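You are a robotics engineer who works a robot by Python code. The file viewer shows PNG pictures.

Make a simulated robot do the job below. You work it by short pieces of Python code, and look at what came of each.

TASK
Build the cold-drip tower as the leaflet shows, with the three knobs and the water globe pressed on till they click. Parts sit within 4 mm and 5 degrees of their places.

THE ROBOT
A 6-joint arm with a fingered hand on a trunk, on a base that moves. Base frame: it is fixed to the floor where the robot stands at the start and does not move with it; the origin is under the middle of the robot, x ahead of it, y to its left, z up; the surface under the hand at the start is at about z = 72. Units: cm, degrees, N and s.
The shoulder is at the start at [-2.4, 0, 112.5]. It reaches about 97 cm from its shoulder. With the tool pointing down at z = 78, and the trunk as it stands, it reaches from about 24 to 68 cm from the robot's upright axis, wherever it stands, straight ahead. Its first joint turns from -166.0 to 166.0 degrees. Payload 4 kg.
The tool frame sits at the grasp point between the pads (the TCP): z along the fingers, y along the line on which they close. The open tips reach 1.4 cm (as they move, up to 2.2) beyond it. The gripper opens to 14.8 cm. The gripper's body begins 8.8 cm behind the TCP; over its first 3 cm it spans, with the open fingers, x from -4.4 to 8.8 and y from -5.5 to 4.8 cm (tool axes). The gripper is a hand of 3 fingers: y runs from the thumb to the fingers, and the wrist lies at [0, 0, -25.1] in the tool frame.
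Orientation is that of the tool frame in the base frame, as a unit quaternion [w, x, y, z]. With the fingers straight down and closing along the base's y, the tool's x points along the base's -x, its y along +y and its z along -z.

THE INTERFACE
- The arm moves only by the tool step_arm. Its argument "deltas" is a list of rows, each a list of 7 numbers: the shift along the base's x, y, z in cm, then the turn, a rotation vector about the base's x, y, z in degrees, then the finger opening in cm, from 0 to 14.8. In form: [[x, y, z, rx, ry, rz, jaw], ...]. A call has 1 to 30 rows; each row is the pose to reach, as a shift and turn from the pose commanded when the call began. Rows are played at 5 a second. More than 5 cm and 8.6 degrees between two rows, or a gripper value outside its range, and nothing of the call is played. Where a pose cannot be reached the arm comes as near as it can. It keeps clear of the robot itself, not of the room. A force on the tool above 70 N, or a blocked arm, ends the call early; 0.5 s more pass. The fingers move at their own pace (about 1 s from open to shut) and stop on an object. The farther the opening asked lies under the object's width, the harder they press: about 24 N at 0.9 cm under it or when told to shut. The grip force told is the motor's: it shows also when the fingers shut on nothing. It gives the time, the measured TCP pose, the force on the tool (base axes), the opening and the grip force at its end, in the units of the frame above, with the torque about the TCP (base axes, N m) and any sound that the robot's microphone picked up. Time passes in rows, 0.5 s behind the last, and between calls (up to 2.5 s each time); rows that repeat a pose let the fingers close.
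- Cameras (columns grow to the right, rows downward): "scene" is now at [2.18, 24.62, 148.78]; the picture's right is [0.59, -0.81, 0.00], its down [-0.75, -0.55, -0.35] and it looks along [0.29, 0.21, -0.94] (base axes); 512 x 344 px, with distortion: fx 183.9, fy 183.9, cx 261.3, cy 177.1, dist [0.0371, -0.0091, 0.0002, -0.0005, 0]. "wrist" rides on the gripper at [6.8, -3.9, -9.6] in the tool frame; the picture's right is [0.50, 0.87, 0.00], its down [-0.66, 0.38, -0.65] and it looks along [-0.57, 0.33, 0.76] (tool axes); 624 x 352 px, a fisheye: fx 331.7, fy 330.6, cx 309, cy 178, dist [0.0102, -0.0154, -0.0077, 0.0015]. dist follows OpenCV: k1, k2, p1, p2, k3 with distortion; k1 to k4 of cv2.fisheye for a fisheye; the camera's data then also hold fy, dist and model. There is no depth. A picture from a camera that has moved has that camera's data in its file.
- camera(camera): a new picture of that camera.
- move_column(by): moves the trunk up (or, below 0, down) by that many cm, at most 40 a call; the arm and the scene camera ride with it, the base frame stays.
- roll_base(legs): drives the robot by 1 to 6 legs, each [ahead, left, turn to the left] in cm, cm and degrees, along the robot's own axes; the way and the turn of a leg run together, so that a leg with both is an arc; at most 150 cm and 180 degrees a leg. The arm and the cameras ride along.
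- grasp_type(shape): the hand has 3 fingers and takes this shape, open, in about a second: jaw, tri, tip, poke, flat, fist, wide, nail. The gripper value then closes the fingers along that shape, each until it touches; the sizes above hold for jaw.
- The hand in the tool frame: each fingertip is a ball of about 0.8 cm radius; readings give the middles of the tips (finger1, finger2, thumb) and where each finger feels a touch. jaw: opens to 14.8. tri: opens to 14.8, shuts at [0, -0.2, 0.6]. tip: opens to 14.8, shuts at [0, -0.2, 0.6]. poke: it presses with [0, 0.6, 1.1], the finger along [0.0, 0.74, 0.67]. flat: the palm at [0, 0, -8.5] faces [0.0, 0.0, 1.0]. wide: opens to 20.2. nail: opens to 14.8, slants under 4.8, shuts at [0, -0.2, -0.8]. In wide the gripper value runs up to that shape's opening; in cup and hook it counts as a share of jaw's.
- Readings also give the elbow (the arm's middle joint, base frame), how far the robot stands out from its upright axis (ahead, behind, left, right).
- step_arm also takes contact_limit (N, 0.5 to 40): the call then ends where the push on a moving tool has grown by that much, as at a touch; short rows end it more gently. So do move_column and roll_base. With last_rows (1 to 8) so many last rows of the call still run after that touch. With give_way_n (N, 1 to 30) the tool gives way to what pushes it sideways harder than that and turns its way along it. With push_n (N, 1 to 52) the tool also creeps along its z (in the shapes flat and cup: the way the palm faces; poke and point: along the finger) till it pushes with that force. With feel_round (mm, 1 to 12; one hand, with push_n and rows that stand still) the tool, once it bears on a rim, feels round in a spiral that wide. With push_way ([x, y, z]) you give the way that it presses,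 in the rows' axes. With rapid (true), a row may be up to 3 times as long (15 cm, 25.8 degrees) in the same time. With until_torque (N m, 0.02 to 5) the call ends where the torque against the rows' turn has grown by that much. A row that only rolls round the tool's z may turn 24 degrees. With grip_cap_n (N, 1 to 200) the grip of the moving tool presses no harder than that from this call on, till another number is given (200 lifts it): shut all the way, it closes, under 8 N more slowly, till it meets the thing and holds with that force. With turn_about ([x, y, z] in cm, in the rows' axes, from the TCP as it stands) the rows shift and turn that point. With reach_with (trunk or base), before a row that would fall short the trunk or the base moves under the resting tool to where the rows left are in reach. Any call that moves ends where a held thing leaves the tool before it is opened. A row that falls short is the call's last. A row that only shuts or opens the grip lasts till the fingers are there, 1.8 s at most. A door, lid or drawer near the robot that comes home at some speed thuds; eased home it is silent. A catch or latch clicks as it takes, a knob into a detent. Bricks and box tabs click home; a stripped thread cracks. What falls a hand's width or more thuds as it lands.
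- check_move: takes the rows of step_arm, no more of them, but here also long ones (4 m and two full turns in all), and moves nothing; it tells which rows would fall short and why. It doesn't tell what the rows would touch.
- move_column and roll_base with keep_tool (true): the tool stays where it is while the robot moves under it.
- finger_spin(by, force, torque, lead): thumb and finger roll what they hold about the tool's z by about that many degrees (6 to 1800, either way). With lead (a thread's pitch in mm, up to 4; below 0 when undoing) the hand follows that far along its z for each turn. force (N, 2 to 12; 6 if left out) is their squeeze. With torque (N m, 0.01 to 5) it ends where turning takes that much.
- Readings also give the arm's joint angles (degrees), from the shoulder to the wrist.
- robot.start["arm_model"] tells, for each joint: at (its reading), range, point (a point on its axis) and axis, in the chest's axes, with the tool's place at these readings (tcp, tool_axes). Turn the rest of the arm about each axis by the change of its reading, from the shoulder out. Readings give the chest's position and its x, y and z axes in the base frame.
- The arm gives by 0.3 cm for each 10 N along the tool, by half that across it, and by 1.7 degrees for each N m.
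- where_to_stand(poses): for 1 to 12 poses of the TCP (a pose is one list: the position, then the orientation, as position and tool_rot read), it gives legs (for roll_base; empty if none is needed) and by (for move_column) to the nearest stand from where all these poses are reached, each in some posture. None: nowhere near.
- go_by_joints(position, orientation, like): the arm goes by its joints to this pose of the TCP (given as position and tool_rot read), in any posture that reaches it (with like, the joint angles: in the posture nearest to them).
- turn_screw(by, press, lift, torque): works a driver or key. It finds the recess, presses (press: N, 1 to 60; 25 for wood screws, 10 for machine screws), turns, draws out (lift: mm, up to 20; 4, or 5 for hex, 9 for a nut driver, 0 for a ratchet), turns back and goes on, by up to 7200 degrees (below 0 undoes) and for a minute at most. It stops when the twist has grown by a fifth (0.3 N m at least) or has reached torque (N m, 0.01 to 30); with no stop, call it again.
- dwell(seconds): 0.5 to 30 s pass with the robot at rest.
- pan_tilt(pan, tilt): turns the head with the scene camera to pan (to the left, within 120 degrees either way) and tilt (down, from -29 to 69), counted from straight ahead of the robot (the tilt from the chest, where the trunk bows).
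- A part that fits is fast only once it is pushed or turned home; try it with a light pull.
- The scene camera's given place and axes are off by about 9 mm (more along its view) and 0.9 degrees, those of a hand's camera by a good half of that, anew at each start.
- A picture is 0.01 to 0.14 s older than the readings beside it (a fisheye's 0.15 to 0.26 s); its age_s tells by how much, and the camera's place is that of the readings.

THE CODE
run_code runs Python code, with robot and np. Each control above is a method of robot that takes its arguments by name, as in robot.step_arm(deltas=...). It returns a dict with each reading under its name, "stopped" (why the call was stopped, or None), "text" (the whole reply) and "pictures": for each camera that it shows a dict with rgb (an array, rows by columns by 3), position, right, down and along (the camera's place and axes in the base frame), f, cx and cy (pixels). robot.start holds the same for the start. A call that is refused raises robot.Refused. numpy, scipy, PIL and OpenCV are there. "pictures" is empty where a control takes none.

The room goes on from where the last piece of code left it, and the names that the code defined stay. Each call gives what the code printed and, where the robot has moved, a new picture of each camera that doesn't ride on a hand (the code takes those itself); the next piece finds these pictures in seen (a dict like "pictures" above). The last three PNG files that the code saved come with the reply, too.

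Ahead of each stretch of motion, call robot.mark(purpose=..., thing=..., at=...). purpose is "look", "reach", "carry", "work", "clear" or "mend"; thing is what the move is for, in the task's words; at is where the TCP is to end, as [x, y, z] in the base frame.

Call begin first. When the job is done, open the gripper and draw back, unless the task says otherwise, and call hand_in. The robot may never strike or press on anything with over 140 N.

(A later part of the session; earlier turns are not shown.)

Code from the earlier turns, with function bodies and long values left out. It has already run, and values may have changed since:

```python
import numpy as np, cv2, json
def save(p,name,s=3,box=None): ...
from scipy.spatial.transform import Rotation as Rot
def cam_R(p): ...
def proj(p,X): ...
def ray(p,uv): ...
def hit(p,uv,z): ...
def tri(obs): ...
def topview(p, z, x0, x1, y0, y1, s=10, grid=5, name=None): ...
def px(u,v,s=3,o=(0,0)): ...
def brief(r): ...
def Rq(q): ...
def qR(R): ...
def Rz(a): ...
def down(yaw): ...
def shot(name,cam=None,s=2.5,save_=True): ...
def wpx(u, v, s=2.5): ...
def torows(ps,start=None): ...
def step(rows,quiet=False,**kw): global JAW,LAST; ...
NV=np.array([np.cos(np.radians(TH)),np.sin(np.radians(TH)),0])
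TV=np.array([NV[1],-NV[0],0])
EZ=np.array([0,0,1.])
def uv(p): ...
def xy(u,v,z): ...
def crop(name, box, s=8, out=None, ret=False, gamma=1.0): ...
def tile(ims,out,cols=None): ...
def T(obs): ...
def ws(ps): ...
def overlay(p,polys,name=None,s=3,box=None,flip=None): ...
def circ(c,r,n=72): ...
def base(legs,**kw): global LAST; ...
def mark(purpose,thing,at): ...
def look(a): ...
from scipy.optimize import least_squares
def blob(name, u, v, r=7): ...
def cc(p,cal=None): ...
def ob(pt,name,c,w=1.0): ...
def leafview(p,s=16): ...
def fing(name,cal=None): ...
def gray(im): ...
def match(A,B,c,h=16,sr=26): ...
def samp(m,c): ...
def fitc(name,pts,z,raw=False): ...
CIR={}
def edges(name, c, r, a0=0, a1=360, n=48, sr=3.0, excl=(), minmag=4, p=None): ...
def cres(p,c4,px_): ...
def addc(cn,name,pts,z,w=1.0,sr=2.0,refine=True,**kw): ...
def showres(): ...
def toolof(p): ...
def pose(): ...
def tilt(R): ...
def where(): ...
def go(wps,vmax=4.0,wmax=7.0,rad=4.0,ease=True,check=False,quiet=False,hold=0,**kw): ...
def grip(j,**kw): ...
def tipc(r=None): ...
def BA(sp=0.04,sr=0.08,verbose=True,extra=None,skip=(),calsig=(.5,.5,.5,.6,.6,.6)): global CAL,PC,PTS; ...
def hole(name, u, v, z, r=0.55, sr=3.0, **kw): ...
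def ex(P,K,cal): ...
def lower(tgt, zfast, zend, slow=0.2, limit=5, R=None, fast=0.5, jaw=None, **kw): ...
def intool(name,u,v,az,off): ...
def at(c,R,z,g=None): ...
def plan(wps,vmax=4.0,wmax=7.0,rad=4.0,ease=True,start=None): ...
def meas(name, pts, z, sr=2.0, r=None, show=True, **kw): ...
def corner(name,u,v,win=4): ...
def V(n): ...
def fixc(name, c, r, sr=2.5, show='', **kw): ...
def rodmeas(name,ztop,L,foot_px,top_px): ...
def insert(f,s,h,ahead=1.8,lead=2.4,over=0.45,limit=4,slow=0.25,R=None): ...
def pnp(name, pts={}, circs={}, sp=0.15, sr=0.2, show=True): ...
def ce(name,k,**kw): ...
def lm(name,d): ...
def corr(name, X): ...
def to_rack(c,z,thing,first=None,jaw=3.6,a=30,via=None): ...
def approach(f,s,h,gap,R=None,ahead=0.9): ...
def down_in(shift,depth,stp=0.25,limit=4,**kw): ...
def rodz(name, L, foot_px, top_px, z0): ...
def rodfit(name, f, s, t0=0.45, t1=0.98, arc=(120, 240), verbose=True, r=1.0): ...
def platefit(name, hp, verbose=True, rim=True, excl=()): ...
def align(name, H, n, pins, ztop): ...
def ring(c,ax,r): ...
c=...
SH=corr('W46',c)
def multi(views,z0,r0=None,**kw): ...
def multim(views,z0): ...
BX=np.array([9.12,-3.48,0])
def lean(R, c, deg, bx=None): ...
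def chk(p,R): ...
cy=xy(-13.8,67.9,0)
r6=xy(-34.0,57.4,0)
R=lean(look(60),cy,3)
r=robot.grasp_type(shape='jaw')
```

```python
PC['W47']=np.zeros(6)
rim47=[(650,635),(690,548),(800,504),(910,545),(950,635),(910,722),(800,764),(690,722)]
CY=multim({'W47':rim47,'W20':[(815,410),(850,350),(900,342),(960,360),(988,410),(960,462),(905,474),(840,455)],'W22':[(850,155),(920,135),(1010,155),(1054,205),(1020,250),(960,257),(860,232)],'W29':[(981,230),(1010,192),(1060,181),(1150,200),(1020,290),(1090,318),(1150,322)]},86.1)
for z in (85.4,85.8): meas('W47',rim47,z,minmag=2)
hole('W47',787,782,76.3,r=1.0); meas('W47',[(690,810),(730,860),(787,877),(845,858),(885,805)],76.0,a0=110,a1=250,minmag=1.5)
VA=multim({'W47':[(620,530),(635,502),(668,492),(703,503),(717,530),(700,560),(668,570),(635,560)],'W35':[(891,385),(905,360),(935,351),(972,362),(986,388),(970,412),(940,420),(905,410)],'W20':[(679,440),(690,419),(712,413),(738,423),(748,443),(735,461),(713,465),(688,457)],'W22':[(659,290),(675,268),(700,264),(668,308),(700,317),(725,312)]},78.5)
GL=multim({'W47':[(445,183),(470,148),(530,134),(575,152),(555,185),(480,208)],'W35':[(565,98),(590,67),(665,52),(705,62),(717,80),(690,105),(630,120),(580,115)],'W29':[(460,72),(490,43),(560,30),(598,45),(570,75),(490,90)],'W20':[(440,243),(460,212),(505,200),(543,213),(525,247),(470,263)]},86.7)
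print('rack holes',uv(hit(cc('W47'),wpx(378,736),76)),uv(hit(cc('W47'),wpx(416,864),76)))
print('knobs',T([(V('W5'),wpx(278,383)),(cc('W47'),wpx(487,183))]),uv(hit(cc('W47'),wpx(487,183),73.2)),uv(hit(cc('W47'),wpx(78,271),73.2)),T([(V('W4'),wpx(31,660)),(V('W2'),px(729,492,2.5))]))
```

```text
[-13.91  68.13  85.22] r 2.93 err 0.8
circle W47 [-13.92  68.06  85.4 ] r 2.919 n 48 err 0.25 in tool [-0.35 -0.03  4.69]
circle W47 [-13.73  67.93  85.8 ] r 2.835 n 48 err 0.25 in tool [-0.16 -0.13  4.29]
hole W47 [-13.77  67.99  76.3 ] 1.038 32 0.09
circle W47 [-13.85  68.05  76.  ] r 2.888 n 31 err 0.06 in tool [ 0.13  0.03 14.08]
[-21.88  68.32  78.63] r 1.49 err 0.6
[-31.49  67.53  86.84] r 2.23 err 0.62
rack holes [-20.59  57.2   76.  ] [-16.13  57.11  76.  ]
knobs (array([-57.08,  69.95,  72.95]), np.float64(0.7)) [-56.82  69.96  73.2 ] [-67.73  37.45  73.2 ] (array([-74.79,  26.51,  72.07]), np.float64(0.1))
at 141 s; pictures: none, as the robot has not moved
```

```python
CYC=xy(-13.85,68.03,0); R=lean(look(60),cy,3)
tg=CYC+[0,0,82.7]-R.apply([0,-0.15,0.6])
mark('reach','glass cylinder',tg)
go([(tg+[0,0,3],R,7.5),(tg,R,7.3)],vmax=2.5,hold=1,quiet=True); where(); shot('W48')
grip(0,grip_cap_n=12); where(); print(tipc()); shot('W49');
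```

```text
tool [-13.92  67.97  83.36] tilt [-0.85  2.8 ] reading [-13.9   67.77  83.33] [-0.86  2.74] tips [[3.81, 2.15, 0.6], [-3.94, 2.23, 0.56], [0.01, -4.52, 0.61]]
{'t': 144.1, 'stopped': None, 'position': [29.93, 62.36, 83.32], 'tool_rot': [0.023, -0.663, 0.748, 0.011], 'contact_force': [0.0, -0.7, 0.5], 'moment': [-0.02, 0.0, 0.0], 'grip_width': 5.21, 'grasp_force': 11.9}
  | mean force: [0.08, 0.07, 0.09]
  | touch: [[2.36, 1.65, 0.55], [-2.56, 1.47, 0.6], [0.16, -2.93, 0.61]]
  | joint angles: [-18.6, 66.1, 0.0, 42.1, -2.9, 61.8, -99.9]
  | joints allow a turn about the tool's z of: [270.0, -70.0]
  | robot x, y, heading: [9.13, -3.48, 53.7]
tool [-13.9   67.97  83.36] tilt [-0.83  2.8 ] reading [-13.86  67.77  83.32] [-0.72  2.83] tips [[3.01, 1.68, 0.63], [-2.97, 1.64, 0.59], [-0.04, -3.28, 0.58]]
(array([0.03047212, 0.09441734, 0.6       ]), np.float64(2.5751531406006283))
at 144 s; pictures: scene, W48.png, W49.png
```

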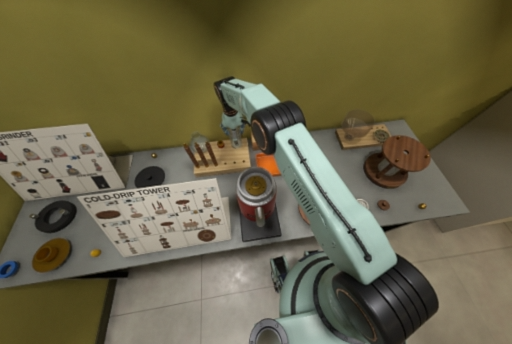

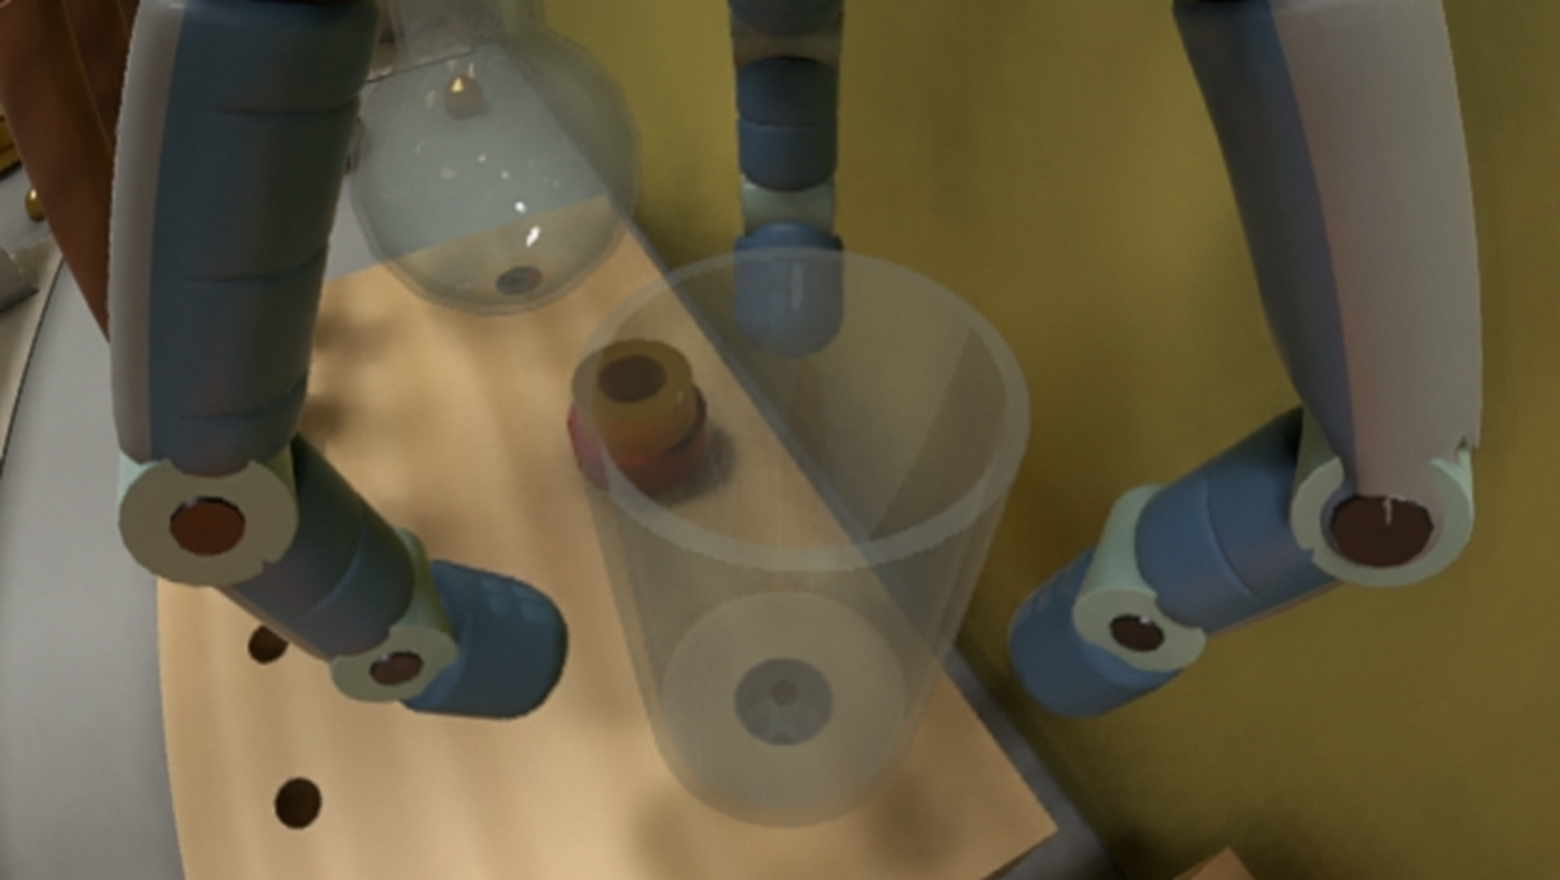

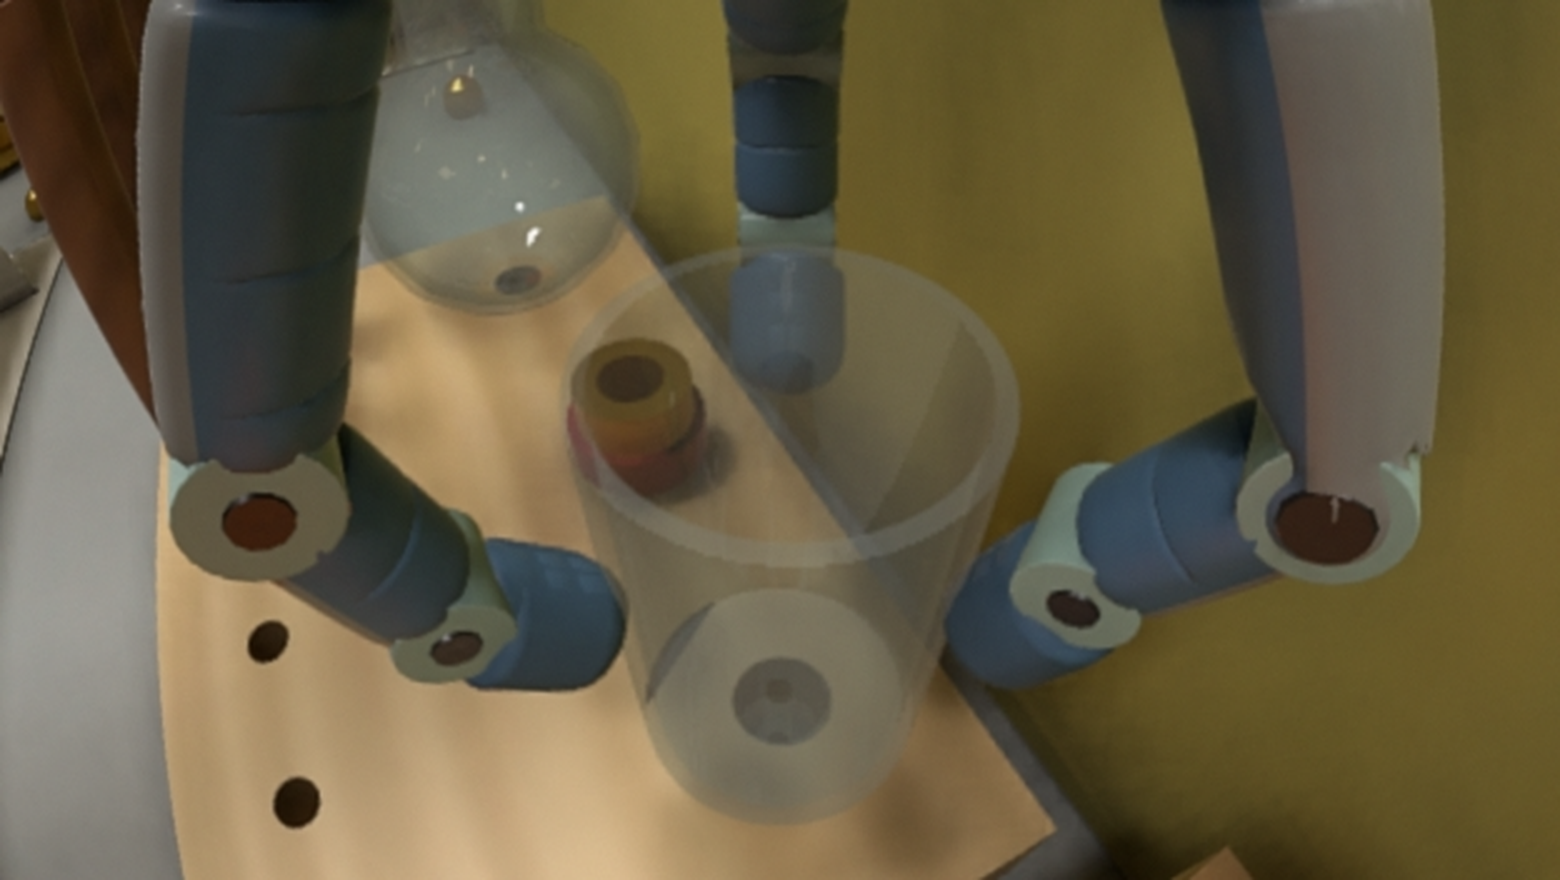

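```python
PC['W48']=np.zeros(6)
rim48=[(571,400),(620,300),(795,246),(965,300),(1030,410),(975,520),(800,571),(630,520)]
CY=multi({'W47':rim47,'W48':rim48},85.5,minmag=2)
bot48=[(655,745),(700,802),(782,827),(860,805),(908,750)]
CB=multi({'W47':[(690,810),(730,860),(787,877),(845,858),(885,805)],'W48':bot48},76.0,a0=110,a1=250,minmag=1.5)
for z in (85.2,85.5): meas('W48',rim48,z,minmag=2)
meas('W48',bot48,76.0,a0=110,a1=250,minmag=1.5)
P,R=pose(); Rn=Rz(-75)*R
off=R.inv().apply(np.r_[CYC[:2],76.0]-P)+[0,0.1,0]; print(off)
tg=np.r_[SH[:2],SH[2]+4.5]-Rn.apply(off)
mark('carry','glass cylinder',tg-[0,0,4.5])
go([(P+[0,0,3],R),(P+[0,0,7],R),(xy(-7,58,98),Rz(-10)*R),(xy(42,46,103),Rz(-65)*R),(tg+[0,0,2.5],Rn),(tg,Rn)],vmax=4.0,rad=3,hold=1); where(); print(tipc()); shot('W50');
```

```text
[-13.81  68.01  85.61] r 2.87 err 0.26 {'W47': 46, 'W48': 43}
[-13.68  67.95  76.58] r 2.82 err 0.17 {'W47': 32, 'W48': 47}
circle W48 [-14.17  68.25  85.2 ] r 3.033 n 46 err 0.23 in tool [-0.46  0.05 -1.82]
circle W48 [-13.9   68.08  85.5 ] r 2.91 n 46 err 0.23 in tool [-0.19 -0.1  -2.13]
circle W48 [-13.9   68.11  76.  ] r 2.915 n 48 err 0.15 in tool [ 0.26 -0.    7.36]
[0.33840157 0.11735731 7.35394915]
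{'t': 149.6, 'stopped': None, 'position': [69.81, -0.09, 100.0], 'tool_rot': [0.026, -0.069, 0.997, -0.003], 'contact_force': [-0.4, -0.6, -1.3], 'moment': [0.03, 0.02, 0.02], 'grip_width': 5.21, 'grasp_force': 11.6}
  | touch: [[2.39, 1.43, 0.63], [-2.56, 1.36, 0.51], [0.05, -2.98, 0.65]]
  | joint angles: [50.2, 37.7, 0.0, 74.5, 6.4, 60.2, -97.2]
  | joints allow a turn about the tool's z of: [270.0, -70.0]
  | robot x, y, heading: [9.12, -3.48, 53.7]
tool [ 55.62  42.19 100.15] tilt [2.33 1.62] reading [ 55.66  42.14 100.  ] [2.47 1.7 ] tips [[3.01, 1.68, 0.63], [-2.9, 1.72, 0.49], [-0.04, -3.28, 0.58]]
(array([0.04407649, 0.08605175, 0.56666667]), np.float64(2.5671016119038903))
at 150 s; pictures: scene, W50.png
```

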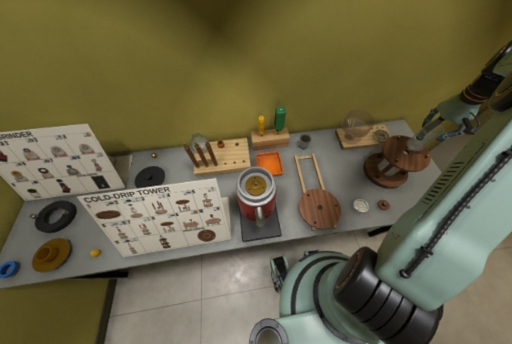

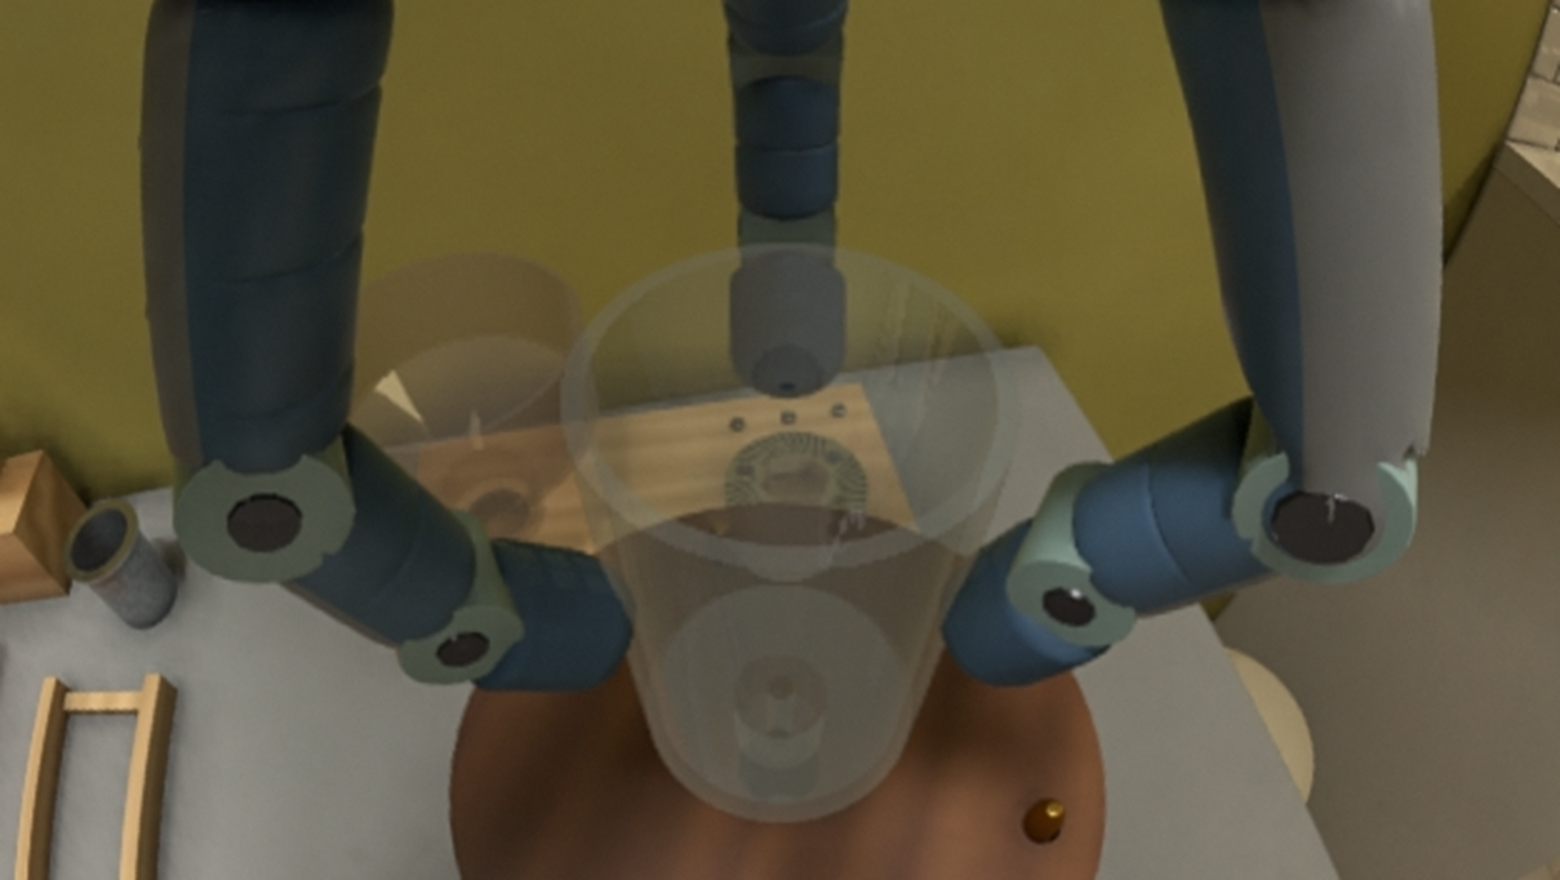

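```python
P,R=toolof('W50'); zb=(P+R.apply([0.3,0.1,7.35]))[2]; zr=(P+R.apply([-0.2,0.1,-2.2]))[2]
rim50=[(561,400),(610,297),(785,242),(955,297),(1020,405),(965,517),(790,567),(620,517)]
cr,_=meas('W50',rim50,zr,minmag=1.5); 
cb=fixc('W50',hit(cc('W50'),wpx(779,705),zb),2.9,a0=110,a1=250,minmag=1.5,show='bottom')
cs=fixc('W50',SH,8.974,n=120,excl=[(440,300,1130,690)],show='shelf')
d=(cb-cr)/np.linalg.norm(cb-cr); print('lean',np.round(np.degrees([d@TV,d@NV]),2))
im=overlay(cc('W50'),[(circ(cb,2.9),(255,0,0)),(circ(cb,0.95),(255,0,0)),(circ(cb+d*2,0.95),(255,255,0)),(circ(cs,1.06),(0,255,0))],None,12,(640,620,920,850))
c2_=crop('W50',(640,620,920,850),12); c2_=np.clip((c2_.astype(float)-np.percentile(c2_,8))*4.5,0,255).astype(np.uint8)
tile([im,c2_],'a.png',1)
```

```text
circle W50 [ 55.62  42.2  102.35] r 2.911 n 47 err 0.33 in tool [-0.12 -0.01 -2.2 ]
bottom W50 [55.67 42.33 92.79] n 48 err 0.07 in tool [0.22 0.12 7.35]
shelf W50 [55.75 42.37 88.27] n 23 err 0.26 in tool [ 0.35  0.14 11.87]
lean [0.31 0.73]
at 150 s; pictures: none, as the robot has not moved
```

View /workdir/runs/start0/a.png

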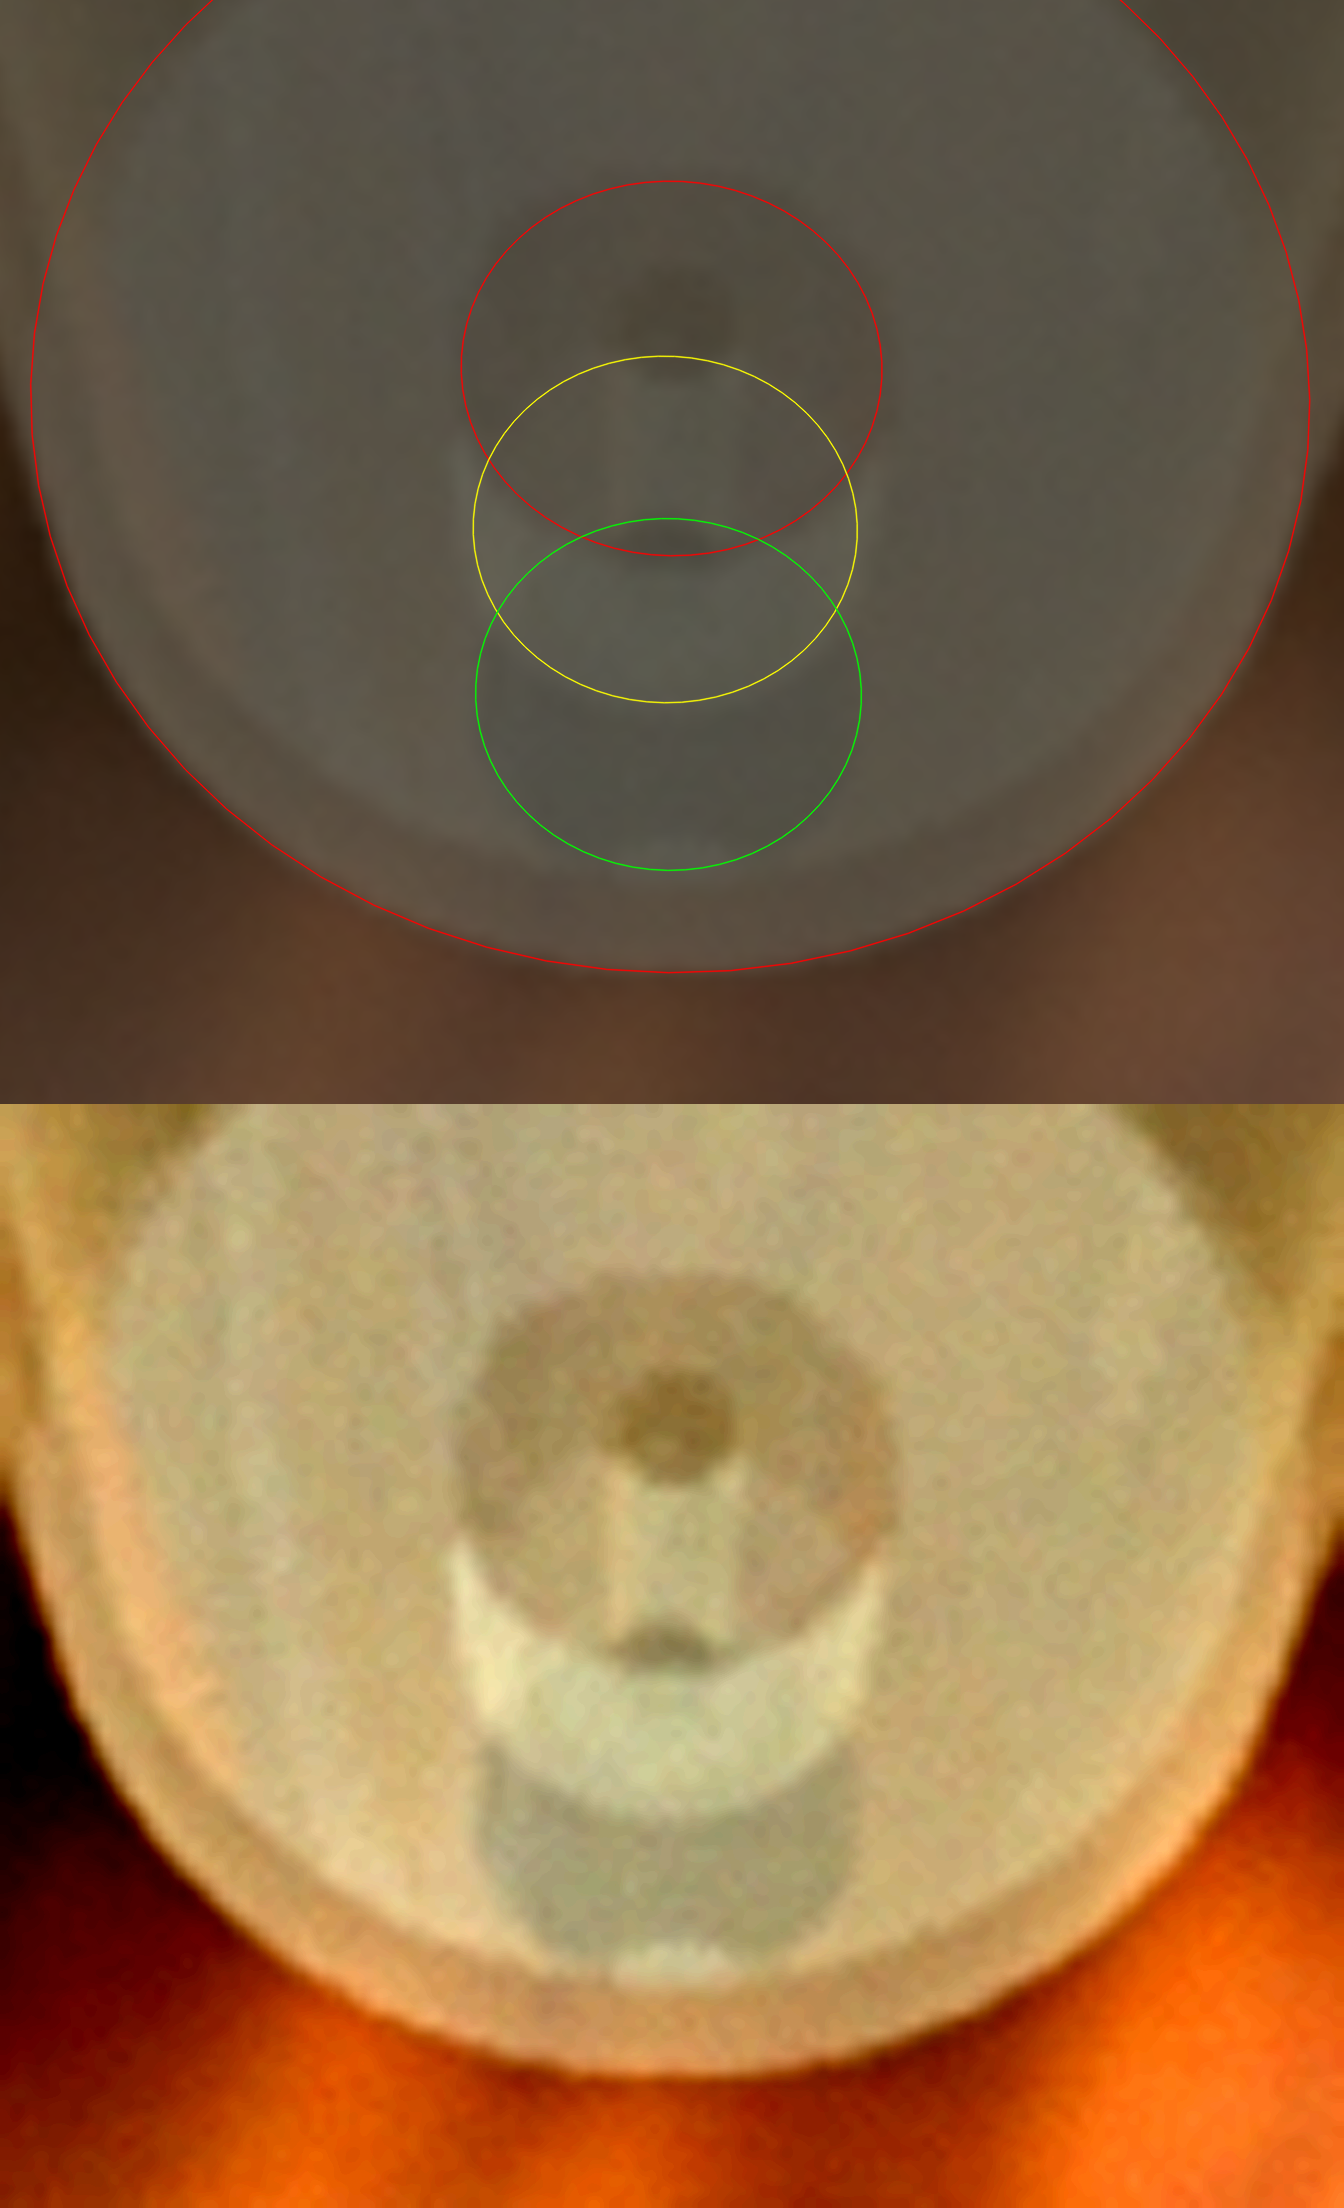

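```python
p,R=pose(); print('expect',p[2]-(cb[2]-cs[2]))
lower(p+xy(0.06,0.02,0),p[2]-2.0,p[2]-5.1,slow=0.22,limit=3.5); where(); shot('W51');
```

```text
expect 95.62955702841381
{'t': 153.9, 'stopped': "stopped in row 19: the force on the tool changed by as much as was asked; the commanded pose now lies on the row's line, as far along as the tool got", 'position': [69.79, -0.02, 95.37], 'tool_rot': [0.026, -0.069, 0.997, -0.004], 'contact_force': [0.4, -0.2, -0.1], 'moment': [-0.05, 0.03, 0.01], 'grip_width': 5.21, 'grasp_force': 11.8}
  | touch: [[2.41, 1.51, 0.62], [-2.56, 1.27, 0.57], [0.12, -2.93, 0.61]]
  | joint angles: [49.6, 41.1, 0.0, 76.4, 6.6, 54.9, -97.3]
  | joints allow a turn about the tool's z of: [270.0, -70.0]
  | robot x, y, heading: [9.12, -3.48, 53.7]
  | stopped in row 19: the force on the tool changed by as much as was asked; the commanded pose now lies on the row's line, as far along as the tool got
tool [55.59 42.28 95.53] tilt [2.28 1.54] reading [55.6  42.18 95.37] [2.54 1.62] tips [[2.92, 1.57, 0.53], [-2.97, 1.71, 0.54], [-0.04, -3.28, 0.58]]
at 154 s; pictures: scene, W51.png
```

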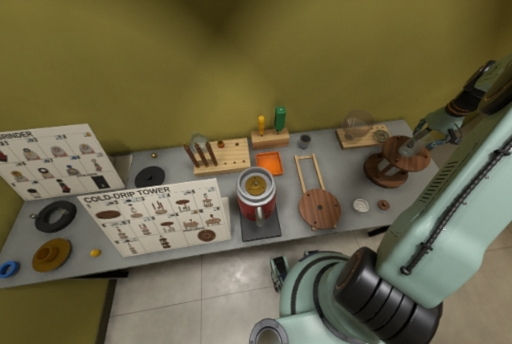

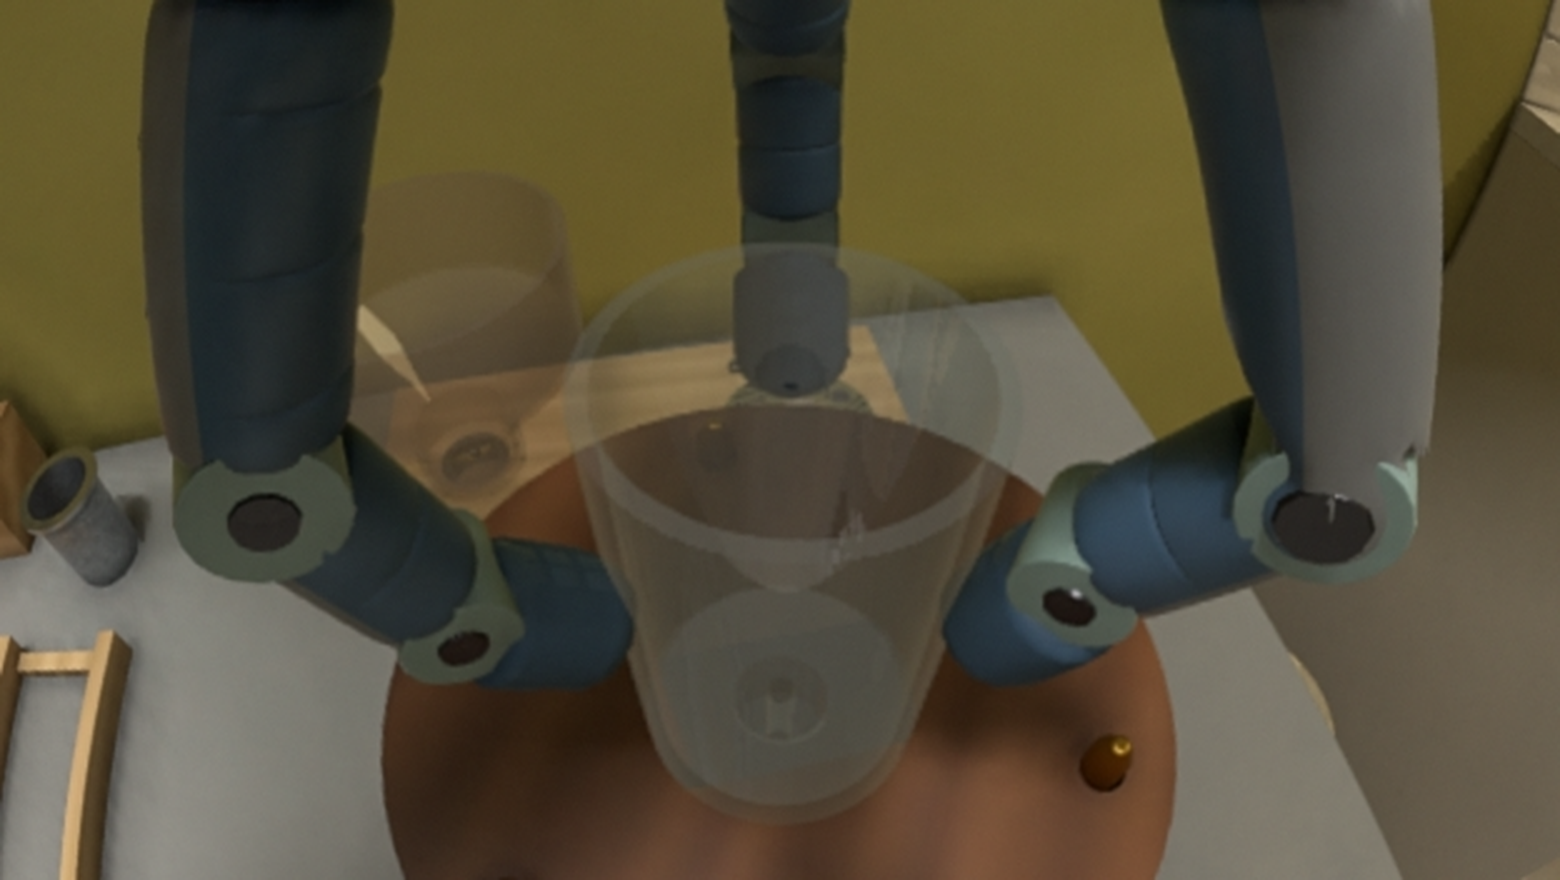

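```python
p,R=pose()
mark('clear','glass cylinder',p+[0,0,8])
grip(7.6,quiet=True)
go([(p+[0,0,4],R,7.6),(p+xy(0.1,0.1,8),look(-20),7.8)],hold=1,quiet=True); shot('W52')
BS=CIR['bas']['x'].copy(); R=look(-25); tg=at(BS,R,83.5,(0,-0.05))
mark('reach','basket',at(BS,R,78.6,(0,-0.05)))
go([(xy(42,48,103),look(-22),7.8),(tg+xy(1.5,-2.5,8),R,7.8),(tg,R,7.8)],vmax=4.3,rad=6,hold=1); where(); shot('W53');
```

```text
{'t': 160.0, 'stopped': None, 'position': [55.49, 38.11, 83.3], 'tool_rot': [0.001, 0.016, 1.0, -0.001], 'contact_force': [0.8, 1.0, 0.1], 'moment': [0.02, 0.01, 0.03], 'grip_width': 7.8, 'grasp_force': 0.0}
  | joint angles: [11.1, 54.3, 0.0, 66.8, 1.6, 51.5, -46.5]
  | joints allow a turn about the tool's z of: [220.0, -120.0]
  | robot x, y, heading: [9.12, -3.48, 53.7]
tool [21.18 63.98 83.46] tilt [ 0.24 -0.11] reading [21.16 63.9  83.3 ] [ 0.16 -0.02] tips [[4.11, 2.47, 0.62], [-4.08, 2.25, 0.57], [-0.04, -4.68, 0.61]]
at 160 s; pictures: scene, W52.png, W53.png
```

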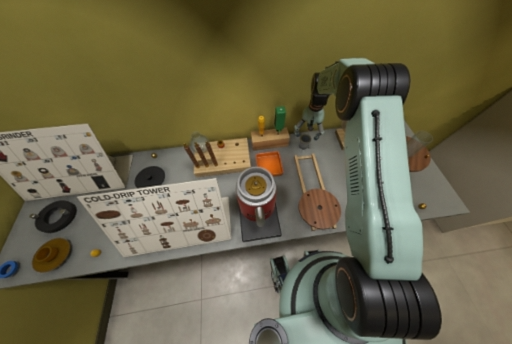

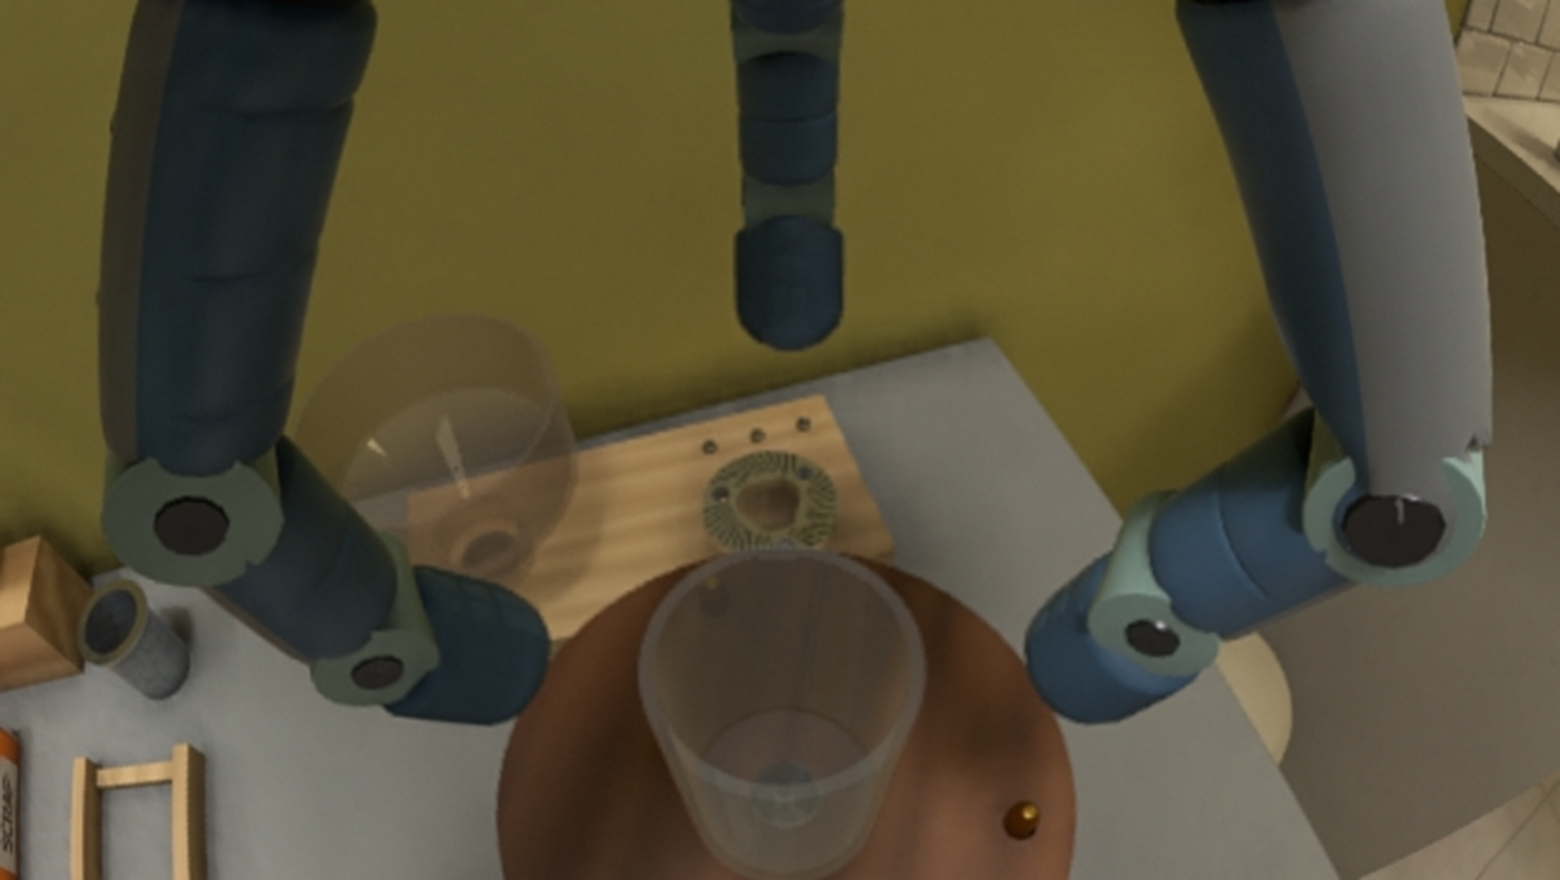

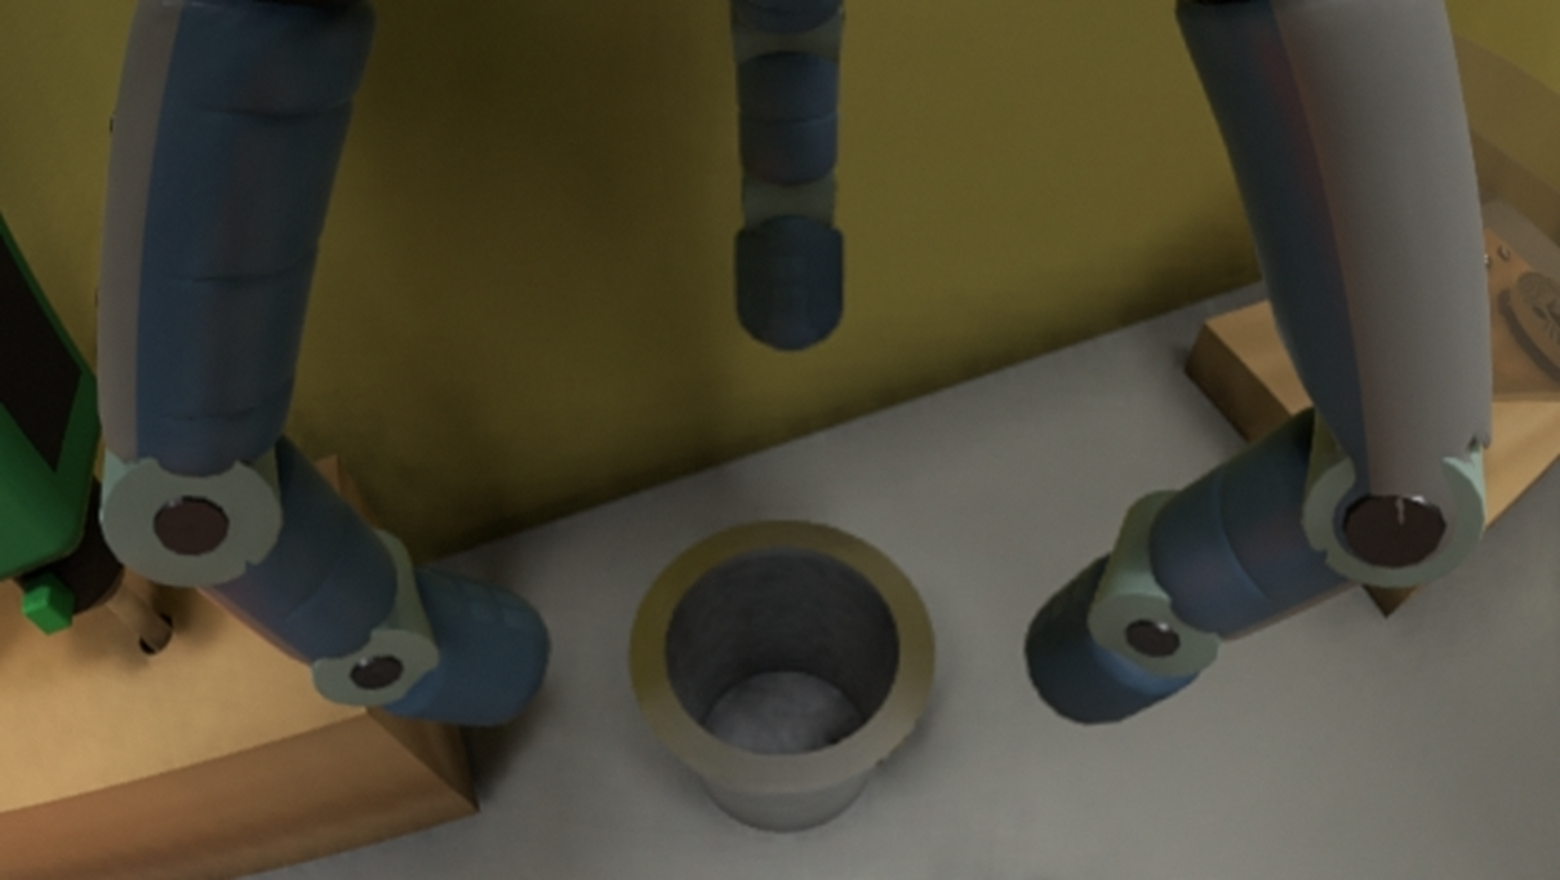

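```python
p53=pnp('W53',lm('W53',{'tb2':(367,707),'tb6':(480,810),'hb3':(1206,321),'hb6':(1184,369),'hb2':(1387,619)}),sp=0.08,sr=0.12)
PC['W43']=np.zeros(6)
in53=[(666,650),(700,577),(783,547),(868,577),(900,650),(868,722),(783,755),(700,722)]
BI=multi({'W53':in53,'W40':[(853,268),(875,238),(918,228),(968,243),(986,276),(965,304),(922,312),(875,298)],'W14':[(140,878),(160,805),(230,768),(295,800),(322,878)]},78.2)
meas('W53',[(628,655),(670,560),(783,519),(895,560),(936,655)],BI[2],a0=-100,a1=100)
meas('W53',[(700,778),(730,815),(785,831),(840,815),(868,775)],72.1,a0=120,a1=240)
overlay(V('W40'),[(circ(BI[:3],3.0),(255,0,0)),(circ(BI[:3]-[0,0,0.4],3.0),(0,255,0))],'a.png',12,(810,200,1030,450))
p52=pnp('W52',lm('W52',{'hb7':(824,394),'sc3':(803,424),'bu1':(804,473),'tc':(992,337)}),{'s':ce('W52',np.r_[SH,8.974],n=120,excl=[(630,500,930,600),(400,550,560,730),(1020,550,1200,730)])},sp=0.08,sr=0.12)
c,_=meas('W52',[(639,675),(680,582),(783,546),(885,582),(927,675),(885,760),(783,799),(680,760)],97.8,r=2.9,minmag=1.5); CR=corr('W52',c); print(uv(CR))
```

```text
pnp W53 [-0.11 -0.02  0.13 -0.03  0.04  0.01] rms 0.52 tool [21.31 63.99 83.34]
[21.2  64.04 78.23] r 2.28 err 0.15 {'W53': 48, 'W40': 48, 'W14': 24}
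circle W53 [21.09 64.09 78.23] r 3.019 n 48 err 0.08 in tool [0.02 0.16 5.23]
circle W53 [21.13 64.17 72.1 ] r 2.426 n 48 err 0.09 in tool [-0.04  0.23 11.36]
pnp W52 [-0.03  0.   -0.01 -0.03 -0.01  0.03] rms 0.16 tool [ 55.87  42.45 103.53]
circle W52 [55.69 42.45 97.77] r 2.9 n 48 err 0.36 in tool [0.14 0.1  5.75]
[55.71 42.42 97.78]
at 160 s; pictures: a.png
```

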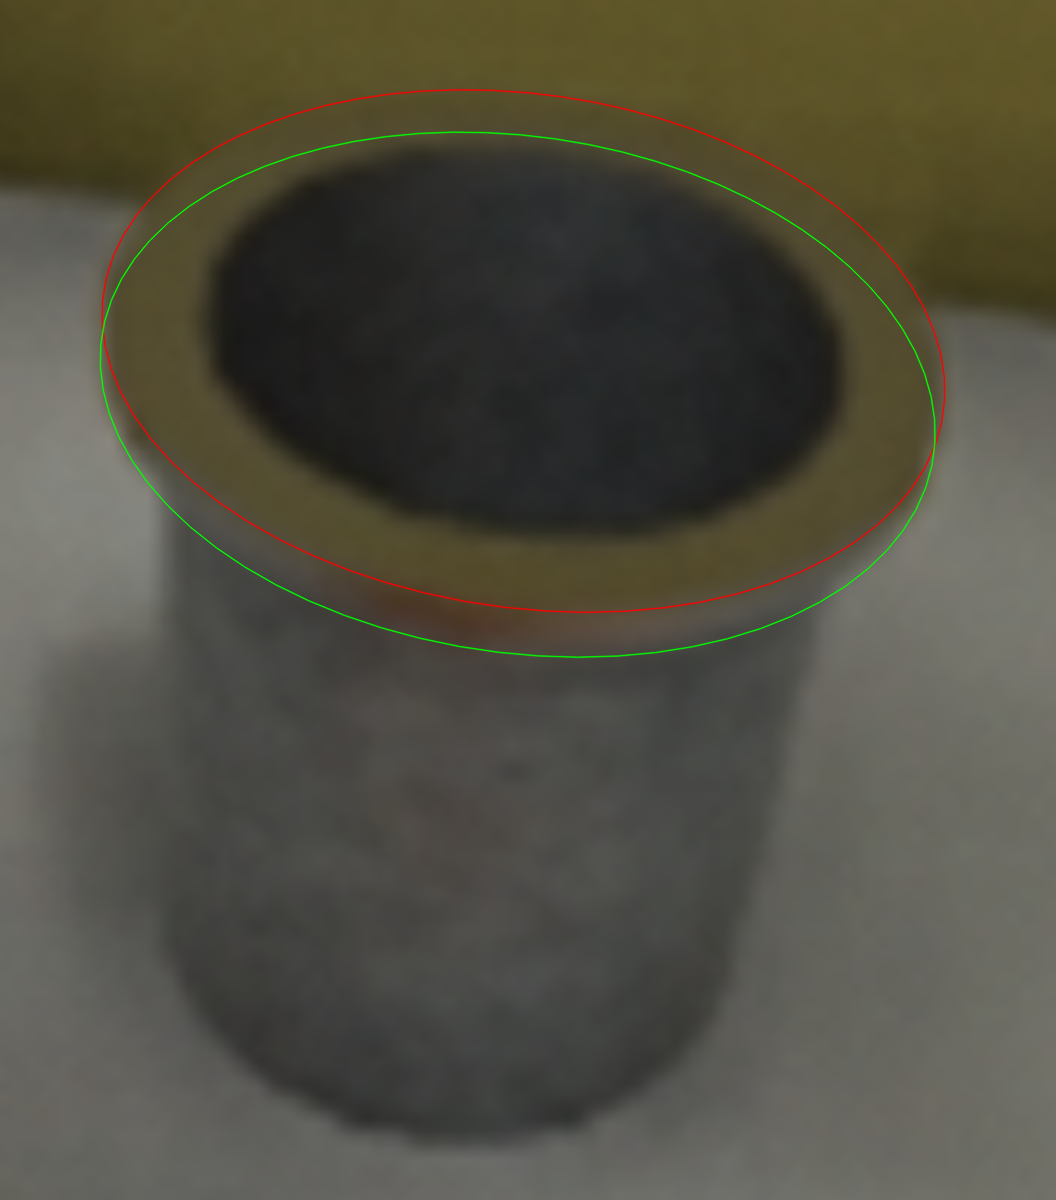

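```python
p,R=pose(); tg=p+xy(-0.1,0.07,-4.8)
go([(tg,look(-25),7.4)],vmax=2,hold=1,quiet=True); where(); shot('W54',save_=False)
c,_=meas('W54',[(628,510),(670,425),(785,390),(900,425),(942,510),(900,600),(785,638),(670,600)],78.23,sr=6,r=2.28)
grip(0,grip_cap_n=9); where(); print(tipc()); shot('W55');
```

```text
tool [21.   64.09 78.67] tilt [-0.22  0.22] reading [20.96 63.95 78.67] [-0.23  0.12] tips [[3.89, 2.23, 0.54], [-3.89, 2.23, 0.57], [0.04, -4.51, 0.6]]
circle W54 [21.16 64.05 78.4 ] r 2.28 n 48 err 0.11 in tool [-0.12 -0.12  0.28]
{'t': 163.3, 'stopped': None, 'position': [55.35, 38.27, 78.66], 'tool_rot': [-0.001, 0.02, 1.0, 0.002], 'contact_force': [0.7, -0.2, 0.5], 'moment': [-0.01, -0.03, 0.01], 'grip_width': 5.46, 'grasp_force': 9.5}
  | mean force: [0.16, -0.19, 0.06]
  | touch: [[2.62, 1.49, 0.47], [-2.42, 1.64, 0.61], [0.01, -2.79, 0.6]]
  | joint angles: [11.0, 59.1, 0.0, 65.4, 2.3, 47.9, -46.6]
  | joints allow a turn about the tool's z of: [220.0, -120.0]
  | robot x, y, heading: [9.12, -3.48, 53.7]
tool [21.   64.08 78.66] tilt [-0.22  0.2 ] reading [20.95 63.95 78.66] [-0.23  0.12] tips [[3.14, 1.8, 0.45], [-3.07, 1.82, 0.63], [0.02, -3.42, 0.62]]
(array([0.02954656, 0.1167078 , 0.56666667]), np.float64(2.736720685842168))
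at 163 s; pictures: scene, W55.png
```

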